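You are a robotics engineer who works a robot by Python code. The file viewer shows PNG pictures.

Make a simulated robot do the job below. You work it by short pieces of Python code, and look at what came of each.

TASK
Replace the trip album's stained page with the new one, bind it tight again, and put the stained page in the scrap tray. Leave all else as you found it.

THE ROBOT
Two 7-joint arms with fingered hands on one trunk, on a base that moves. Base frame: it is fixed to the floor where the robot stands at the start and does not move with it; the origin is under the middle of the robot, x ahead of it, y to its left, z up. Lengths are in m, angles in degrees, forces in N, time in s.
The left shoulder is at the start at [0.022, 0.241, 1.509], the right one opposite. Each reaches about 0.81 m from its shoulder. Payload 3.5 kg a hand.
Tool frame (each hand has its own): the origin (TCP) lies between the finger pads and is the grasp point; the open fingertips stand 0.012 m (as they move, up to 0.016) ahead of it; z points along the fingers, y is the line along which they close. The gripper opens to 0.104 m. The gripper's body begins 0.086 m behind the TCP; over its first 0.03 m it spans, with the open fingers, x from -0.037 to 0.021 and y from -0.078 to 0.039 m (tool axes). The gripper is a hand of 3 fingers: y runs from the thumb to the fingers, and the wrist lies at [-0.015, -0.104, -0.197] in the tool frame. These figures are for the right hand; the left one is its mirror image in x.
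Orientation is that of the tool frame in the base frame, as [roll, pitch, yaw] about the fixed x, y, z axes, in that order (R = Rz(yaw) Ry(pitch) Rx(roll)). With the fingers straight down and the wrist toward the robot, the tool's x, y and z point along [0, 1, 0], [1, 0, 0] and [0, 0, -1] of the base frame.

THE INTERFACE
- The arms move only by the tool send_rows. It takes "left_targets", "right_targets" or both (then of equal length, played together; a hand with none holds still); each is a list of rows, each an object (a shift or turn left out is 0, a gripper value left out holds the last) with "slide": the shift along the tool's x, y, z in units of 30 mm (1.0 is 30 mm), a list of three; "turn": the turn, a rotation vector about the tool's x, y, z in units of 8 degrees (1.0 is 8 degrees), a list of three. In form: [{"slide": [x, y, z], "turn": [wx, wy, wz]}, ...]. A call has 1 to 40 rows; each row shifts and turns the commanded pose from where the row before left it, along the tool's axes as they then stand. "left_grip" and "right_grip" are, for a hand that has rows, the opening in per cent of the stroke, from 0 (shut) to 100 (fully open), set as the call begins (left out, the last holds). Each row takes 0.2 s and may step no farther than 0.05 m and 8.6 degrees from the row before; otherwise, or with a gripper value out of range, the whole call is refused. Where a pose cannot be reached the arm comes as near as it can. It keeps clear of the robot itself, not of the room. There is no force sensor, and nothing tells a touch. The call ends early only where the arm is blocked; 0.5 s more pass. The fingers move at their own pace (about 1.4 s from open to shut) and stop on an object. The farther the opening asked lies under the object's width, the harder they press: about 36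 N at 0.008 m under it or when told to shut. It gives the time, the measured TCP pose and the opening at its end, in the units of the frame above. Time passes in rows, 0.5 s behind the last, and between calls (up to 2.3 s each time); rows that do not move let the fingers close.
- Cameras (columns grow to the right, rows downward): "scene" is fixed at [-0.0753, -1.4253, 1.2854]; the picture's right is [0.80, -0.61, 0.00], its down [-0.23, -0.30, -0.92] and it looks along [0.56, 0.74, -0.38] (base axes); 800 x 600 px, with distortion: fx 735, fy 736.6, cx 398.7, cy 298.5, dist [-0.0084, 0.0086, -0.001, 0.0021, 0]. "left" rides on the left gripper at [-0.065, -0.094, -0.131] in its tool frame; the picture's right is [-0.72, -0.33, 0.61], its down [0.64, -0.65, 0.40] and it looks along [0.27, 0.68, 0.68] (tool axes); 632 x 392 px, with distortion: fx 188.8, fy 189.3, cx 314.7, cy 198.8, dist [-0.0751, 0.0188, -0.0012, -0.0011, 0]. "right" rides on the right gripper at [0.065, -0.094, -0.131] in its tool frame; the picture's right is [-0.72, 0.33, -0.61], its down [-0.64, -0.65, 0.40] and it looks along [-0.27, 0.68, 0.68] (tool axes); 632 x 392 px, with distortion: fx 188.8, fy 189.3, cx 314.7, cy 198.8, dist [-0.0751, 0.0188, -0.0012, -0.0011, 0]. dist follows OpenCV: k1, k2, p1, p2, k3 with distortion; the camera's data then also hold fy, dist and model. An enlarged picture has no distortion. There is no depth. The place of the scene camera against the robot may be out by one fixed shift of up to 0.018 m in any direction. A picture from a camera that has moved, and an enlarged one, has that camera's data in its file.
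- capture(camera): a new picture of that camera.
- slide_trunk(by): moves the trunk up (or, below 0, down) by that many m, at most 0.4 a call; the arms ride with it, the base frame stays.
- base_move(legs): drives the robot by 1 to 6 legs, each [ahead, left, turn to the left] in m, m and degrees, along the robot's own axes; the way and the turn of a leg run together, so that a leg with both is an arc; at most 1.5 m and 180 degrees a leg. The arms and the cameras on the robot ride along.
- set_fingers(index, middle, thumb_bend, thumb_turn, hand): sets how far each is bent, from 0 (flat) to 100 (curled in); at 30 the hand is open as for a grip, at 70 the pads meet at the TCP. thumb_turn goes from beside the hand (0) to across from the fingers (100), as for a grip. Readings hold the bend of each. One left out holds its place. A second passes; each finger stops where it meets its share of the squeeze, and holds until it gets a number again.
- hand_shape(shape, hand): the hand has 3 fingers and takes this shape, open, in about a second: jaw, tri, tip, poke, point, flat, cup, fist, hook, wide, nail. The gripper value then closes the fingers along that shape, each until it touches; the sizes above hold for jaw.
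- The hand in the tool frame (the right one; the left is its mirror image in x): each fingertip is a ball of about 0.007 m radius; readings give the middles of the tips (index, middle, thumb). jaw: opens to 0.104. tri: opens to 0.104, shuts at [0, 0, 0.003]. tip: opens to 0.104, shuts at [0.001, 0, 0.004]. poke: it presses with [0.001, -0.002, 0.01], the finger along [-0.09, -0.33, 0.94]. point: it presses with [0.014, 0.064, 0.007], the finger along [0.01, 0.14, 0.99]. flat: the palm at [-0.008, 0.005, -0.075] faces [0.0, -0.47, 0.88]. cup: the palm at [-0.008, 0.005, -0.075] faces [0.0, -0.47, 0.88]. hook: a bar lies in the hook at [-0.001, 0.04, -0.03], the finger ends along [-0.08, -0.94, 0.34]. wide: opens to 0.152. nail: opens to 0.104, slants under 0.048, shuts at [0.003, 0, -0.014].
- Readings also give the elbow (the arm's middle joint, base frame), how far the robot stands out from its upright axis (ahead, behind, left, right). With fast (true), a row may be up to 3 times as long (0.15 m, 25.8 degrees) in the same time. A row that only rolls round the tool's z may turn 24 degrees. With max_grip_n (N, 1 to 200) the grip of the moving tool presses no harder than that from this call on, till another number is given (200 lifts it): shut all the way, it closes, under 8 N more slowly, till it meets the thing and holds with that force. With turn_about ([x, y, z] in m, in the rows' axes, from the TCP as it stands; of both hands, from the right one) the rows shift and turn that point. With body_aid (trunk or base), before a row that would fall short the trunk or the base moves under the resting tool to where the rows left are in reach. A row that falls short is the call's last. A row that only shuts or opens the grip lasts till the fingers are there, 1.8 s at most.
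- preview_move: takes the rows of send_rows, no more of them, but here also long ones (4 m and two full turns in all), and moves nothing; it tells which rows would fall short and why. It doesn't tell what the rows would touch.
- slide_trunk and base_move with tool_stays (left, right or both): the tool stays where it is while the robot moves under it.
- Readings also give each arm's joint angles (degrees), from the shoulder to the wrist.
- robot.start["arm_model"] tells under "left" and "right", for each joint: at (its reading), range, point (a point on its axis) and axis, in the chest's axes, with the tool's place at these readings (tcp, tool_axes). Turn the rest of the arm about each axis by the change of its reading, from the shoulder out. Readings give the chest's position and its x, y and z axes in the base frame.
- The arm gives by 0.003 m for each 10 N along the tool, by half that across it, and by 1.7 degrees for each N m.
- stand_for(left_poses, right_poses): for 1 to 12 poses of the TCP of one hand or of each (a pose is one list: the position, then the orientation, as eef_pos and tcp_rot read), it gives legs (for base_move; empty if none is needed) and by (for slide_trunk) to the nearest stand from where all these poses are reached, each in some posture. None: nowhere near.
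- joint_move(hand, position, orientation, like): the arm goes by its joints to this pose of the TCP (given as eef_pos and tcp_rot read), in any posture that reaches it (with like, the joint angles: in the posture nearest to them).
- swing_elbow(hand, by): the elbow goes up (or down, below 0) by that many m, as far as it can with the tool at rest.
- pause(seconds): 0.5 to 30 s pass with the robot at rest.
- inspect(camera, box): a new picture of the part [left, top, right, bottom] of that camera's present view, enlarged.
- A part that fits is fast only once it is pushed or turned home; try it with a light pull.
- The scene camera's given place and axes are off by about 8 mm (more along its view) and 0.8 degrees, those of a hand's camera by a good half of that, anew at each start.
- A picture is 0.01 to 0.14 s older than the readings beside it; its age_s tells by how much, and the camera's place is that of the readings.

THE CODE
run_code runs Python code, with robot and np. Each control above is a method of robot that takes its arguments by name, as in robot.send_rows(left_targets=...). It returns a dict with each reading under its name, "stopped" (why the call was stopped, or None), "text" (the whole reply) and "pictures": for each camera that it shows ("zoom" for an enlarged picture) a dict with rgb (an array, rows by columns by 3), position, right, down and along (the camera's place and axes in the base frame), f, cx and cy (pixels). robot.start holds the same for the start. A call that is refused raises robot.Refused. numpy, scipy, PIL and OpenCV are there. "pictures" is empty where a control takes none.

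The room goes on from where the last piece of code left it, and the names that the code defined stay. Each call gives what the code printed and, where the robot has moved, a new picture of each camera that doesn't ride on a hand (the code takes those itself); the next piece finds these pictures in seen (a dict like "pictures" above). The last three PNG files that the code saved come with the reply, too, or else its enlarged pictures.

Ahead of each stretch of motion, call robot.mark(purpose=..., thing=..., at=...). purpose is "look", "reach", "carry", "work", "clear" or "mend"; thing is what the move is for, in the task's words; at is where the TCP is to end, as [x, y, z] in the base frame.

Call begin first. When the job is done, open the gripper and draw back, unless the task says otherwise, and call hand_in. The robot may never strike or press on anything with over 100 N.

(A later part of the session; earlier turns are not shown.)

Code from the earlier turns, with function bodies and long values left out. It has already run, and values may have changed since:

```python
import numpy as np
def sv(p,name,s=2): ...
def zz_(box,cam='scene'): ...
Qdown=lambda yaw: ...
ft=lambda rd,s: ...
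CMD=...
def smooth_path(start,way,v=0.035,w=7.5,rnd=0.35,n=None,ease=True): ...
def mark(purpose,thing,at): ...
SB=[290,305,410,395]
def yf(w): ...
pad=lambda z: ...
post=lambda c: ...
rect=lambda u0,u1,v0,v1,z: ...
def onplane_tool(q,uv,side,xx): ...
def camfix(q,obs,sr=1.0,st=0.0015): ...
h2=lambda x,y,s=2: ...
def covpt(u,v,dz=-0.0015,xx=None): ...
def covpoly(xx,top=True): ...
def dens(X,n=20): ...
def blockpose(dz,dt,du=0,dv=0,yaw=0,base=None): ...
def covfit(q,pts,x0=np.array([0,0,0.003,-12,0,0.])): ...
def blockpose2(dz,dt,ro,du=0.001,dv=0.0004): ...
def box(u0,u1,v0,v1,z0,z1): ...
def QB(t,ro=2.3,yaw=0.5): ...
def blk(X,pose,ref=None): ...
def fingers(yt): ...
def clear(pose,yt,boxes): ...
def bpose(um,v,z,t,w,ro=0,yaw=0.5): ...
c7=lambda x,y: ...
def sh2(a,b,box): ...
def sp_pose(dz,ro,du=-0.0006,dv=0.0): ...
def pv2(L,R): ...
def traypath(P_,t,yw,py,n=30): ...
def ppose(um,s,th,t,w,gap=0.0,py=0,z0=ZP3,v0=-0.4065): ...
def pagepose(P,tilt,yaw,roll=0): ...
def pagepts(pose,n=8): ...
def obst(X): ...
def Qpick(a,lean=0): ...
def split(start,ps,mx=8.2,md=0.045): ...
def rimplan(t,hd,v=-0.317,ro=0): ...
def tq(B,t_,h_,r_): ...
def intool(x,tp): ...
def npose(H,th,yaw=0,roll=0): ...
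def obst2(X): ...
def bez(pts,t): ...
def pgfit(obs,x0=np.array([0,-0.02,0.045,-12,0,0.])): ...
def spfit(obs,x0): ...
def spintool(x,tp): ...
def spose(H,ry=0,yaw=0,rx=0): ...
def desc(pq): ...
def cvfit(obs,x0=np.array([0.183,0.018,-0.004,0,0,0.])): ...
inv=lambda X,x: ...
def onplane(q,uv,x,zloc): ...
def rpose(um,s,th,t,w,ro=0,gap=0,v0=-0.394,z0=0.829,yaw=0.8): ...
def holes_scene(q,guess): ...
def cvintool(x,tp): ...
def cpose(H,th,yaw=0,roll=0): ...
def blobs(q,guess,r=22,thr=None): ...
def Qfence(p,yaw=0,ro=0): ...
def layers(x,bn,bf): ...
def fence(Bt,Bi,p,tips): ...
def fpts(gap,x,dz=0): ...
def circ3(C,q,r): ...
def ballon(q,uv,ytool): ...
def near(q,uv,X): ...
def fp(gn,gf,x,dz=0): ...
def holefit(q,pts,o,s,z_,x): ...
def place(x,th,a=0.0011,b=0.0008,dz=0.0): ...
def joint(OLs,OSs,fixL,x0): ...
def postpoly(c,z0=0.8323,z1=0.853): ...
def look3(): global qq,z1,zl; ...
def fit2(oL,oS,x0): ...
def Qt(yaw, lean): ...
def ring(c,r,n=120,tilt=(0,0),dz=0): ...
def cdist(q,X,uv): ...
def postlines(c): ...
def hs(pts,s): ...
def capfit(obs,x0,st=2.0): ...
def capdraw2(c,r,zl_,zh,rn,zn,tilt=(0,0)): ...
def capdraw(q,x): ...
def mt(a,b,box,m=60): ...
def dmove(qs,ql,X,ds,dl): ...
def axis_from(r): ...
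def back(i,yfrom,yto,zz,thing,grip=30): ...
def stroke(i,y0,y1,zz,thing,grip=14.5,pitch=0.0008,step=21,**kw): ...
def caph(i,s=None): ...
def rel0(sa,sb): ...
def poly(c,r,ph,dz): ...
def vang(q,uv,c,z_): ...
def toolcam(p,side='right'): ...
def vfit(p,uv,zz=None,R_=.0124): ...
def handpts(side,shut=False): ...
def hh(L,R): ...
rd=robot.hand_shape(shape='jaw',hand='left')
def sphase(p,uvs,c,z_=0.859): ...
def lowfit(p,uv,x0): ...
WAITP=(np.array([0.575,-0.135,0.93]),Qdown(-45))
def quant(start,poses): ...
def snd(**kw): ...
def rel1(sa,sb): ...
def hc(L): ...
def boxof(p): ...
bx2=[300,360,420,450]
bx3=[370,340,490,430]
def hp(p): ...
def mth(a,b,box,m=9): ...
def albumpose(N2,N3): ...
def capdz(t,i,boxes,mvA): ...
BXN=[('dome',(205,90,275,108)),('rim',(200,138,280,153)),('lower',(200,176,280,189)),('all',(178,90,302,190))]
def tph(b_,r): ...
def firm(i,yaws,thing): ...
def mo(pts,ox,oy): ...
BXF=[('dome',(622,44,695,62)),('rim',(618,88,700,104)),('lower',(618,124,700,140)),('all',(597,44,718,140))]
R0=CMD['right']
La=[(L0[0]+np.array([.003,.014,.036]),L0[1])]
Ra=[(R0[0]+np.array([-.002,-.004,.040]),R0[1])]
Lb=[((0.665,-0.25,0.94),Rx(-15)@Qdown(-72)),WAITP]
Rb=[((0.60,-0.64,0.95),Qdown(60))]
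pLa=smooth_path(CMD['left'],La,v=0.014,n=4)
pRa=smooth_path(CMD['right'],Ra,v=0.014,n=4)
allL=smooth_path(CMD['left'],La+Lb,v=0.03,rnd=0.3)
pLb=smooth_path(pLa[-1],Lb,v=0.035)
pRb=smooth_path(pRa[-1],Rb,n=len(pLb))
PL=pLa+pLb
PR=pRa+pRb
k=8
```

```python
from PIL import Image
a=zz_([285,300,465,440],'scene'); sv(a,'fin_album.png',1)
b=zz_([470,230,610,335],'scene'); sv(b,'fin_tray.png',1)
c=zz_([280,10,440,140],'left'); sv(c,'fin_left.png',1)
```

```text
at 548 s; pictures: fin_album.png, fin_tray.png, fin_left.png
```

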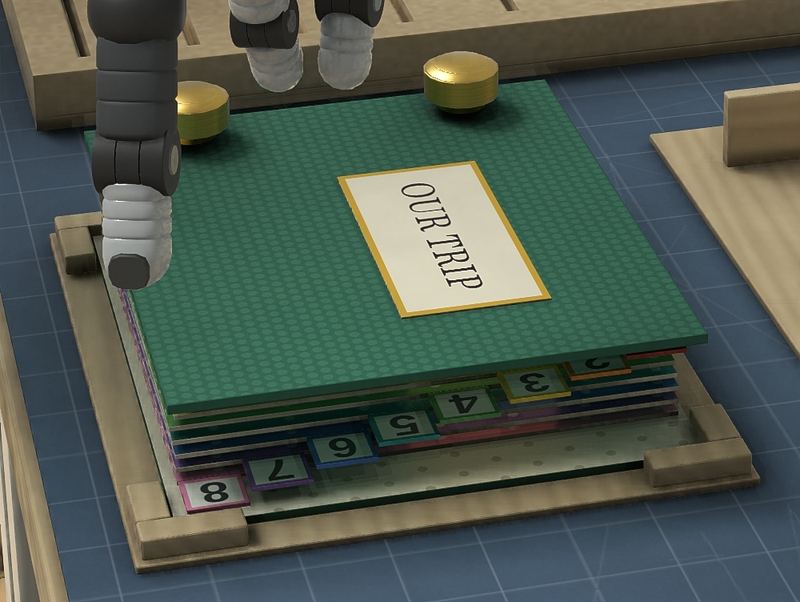

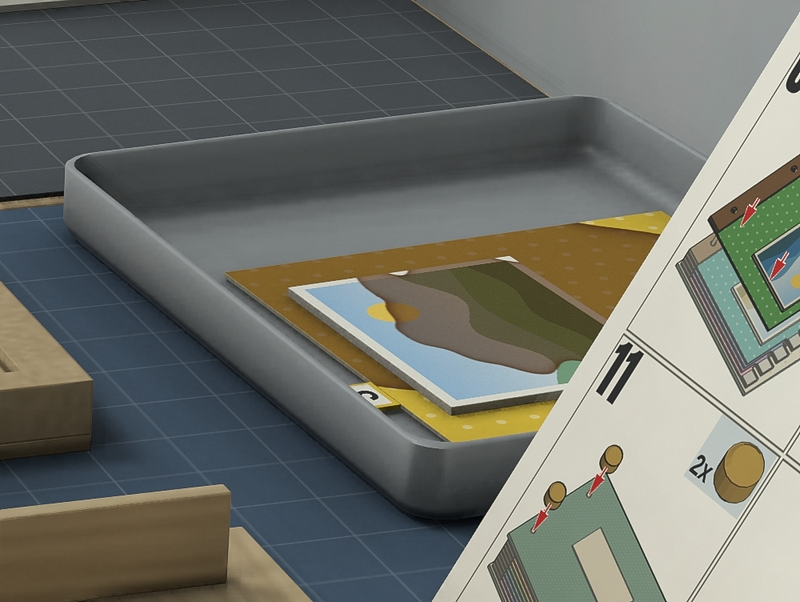

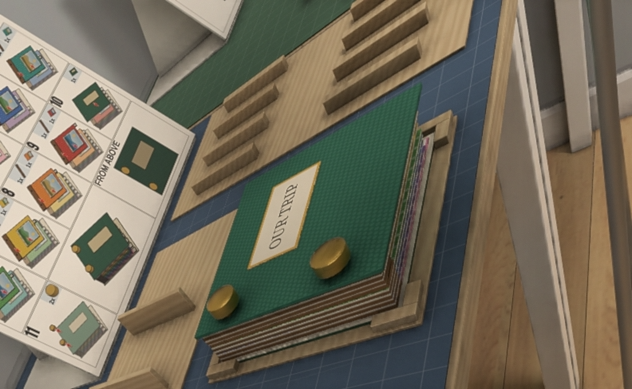

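```python
s0=robot.start['pictures']['scene']['rgb']; s1=robot.capture(camera='scene')['pictures']['scene']['rgb']
Image.fromarray(np.hstack([s0[140:600,220:800],s1[140:600,220:800]]).astype(np.uint8)).save('cmp.png')
r=robot.capture(camera='right')['pictures']['right']; sv(r,'fin_right.png',2)
l=robot.capture(camera='left')['pictures']['left']; sv(l,'fin_leftfull.png',2)
try:
    mvA=albumpose(zz_(bx2,'scene'),zz_(bx3,'scene'))
    t=zz_(SB,'scene'); capdz(t,1,BXF,mvA); capdz(t,0,BXN,mvA)
except Exception as e: print('err',e)
```

```text
20 du dv mm [0.58 0.61] yaw -0.01 rms 1.51 [-0.12 -0.02  0.03 -0.14 -0.06]
cap 1 album alone would shift it by [ 2.08 -1.43]
   dome [ 2.29 -1.42  0.96] higher by mm -0.00
   rim [-0.15 -2.86  0.91] higher by mm 0.33
   lower [ 1.45 -1.28  0.95] higher by mm -0.04
   all [ 2.2  -1.66  0.89] higher by mm 0.05
cap 0 album alone would shift it by [ 2.38 -1.53]
   dome [ 4.55 -1.38  0.73] higher by mm -0.03
   rim [ 6.13 -2.89  0.46] higher by mm 0.32
   lower [ 3.79 -2.08  0.71] higher by mm 0.13
   all [ 2.66 -1.78  0.49] higher by mm 0.06
at 555 s; pictures: cmp.png, fin_right.png, fin_leftfull.png
```

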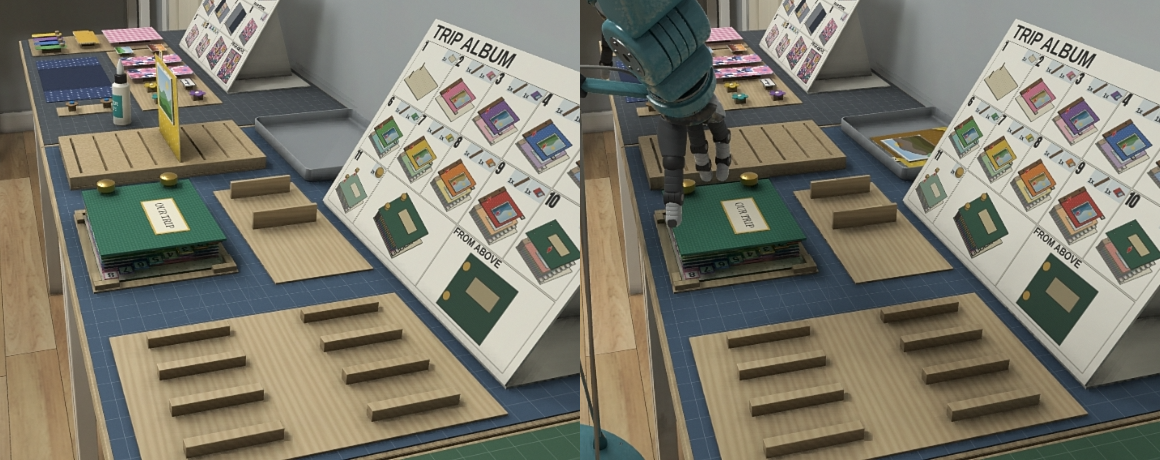

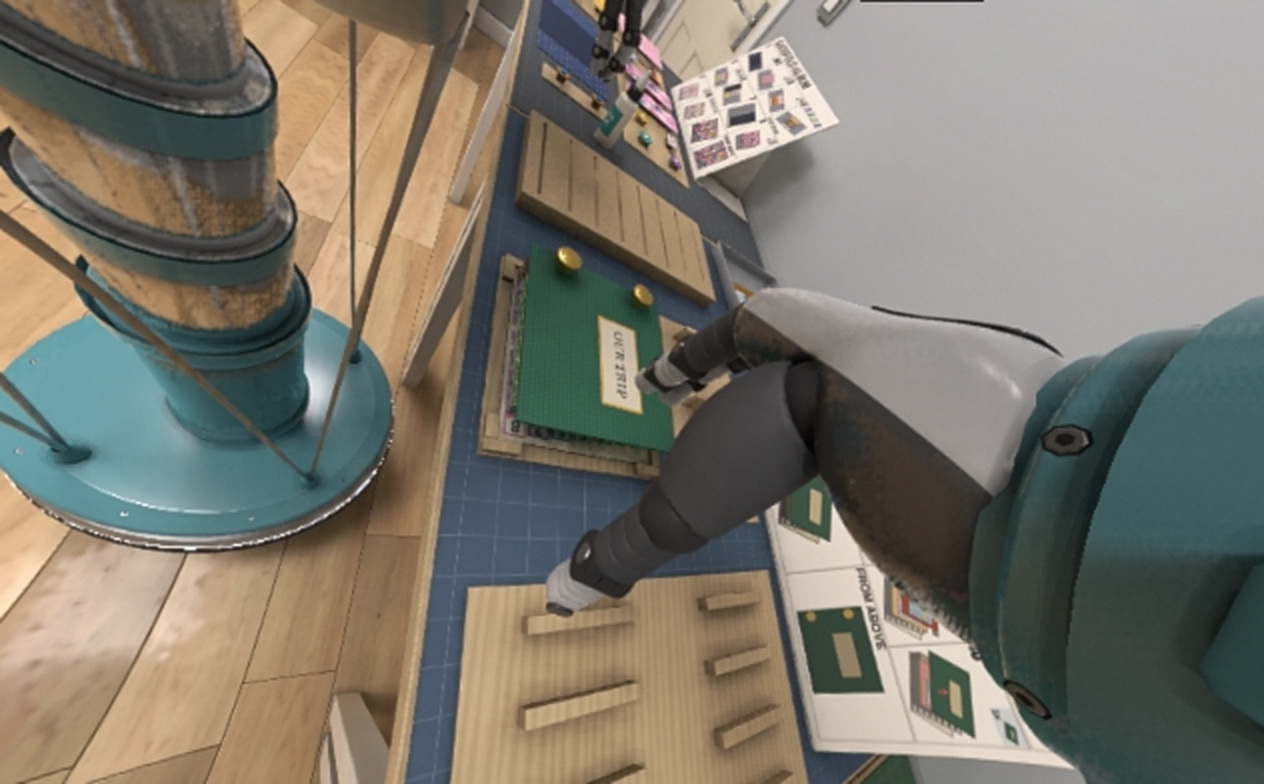

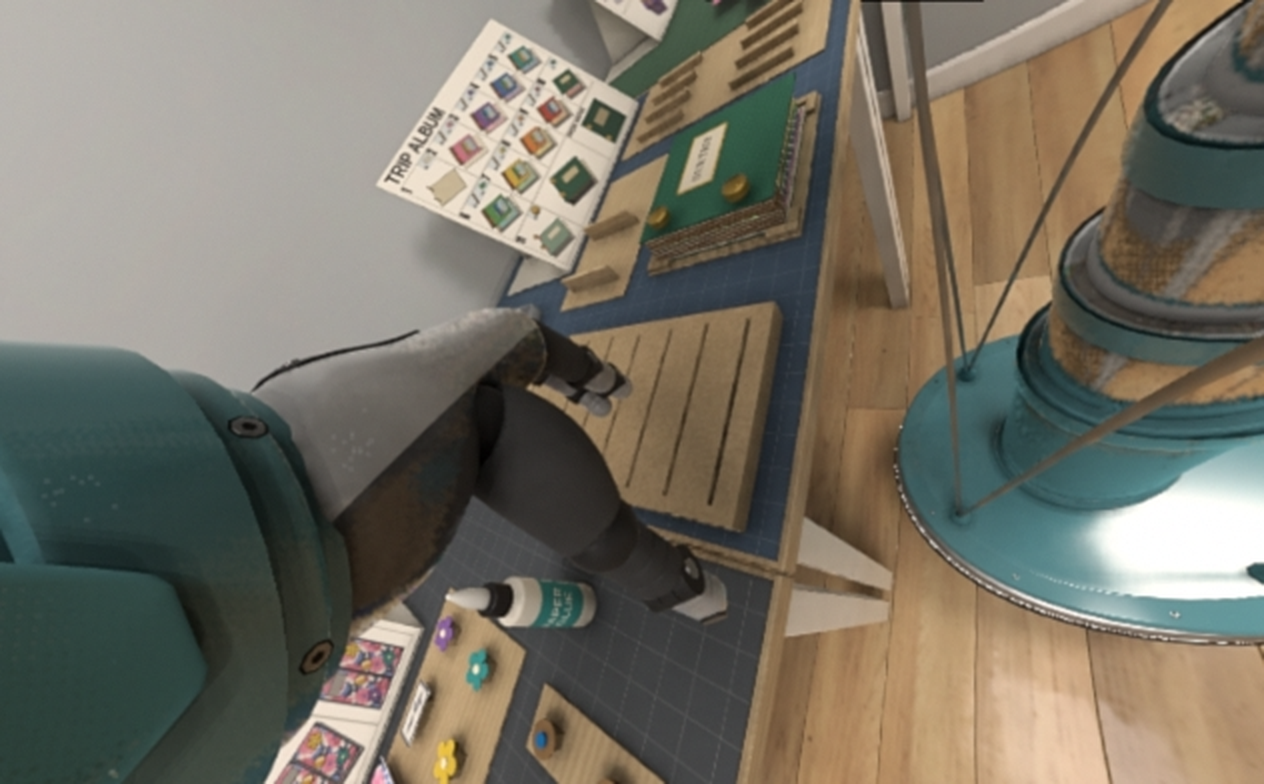

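Request:
hand_in()

```text
Handed in.
```

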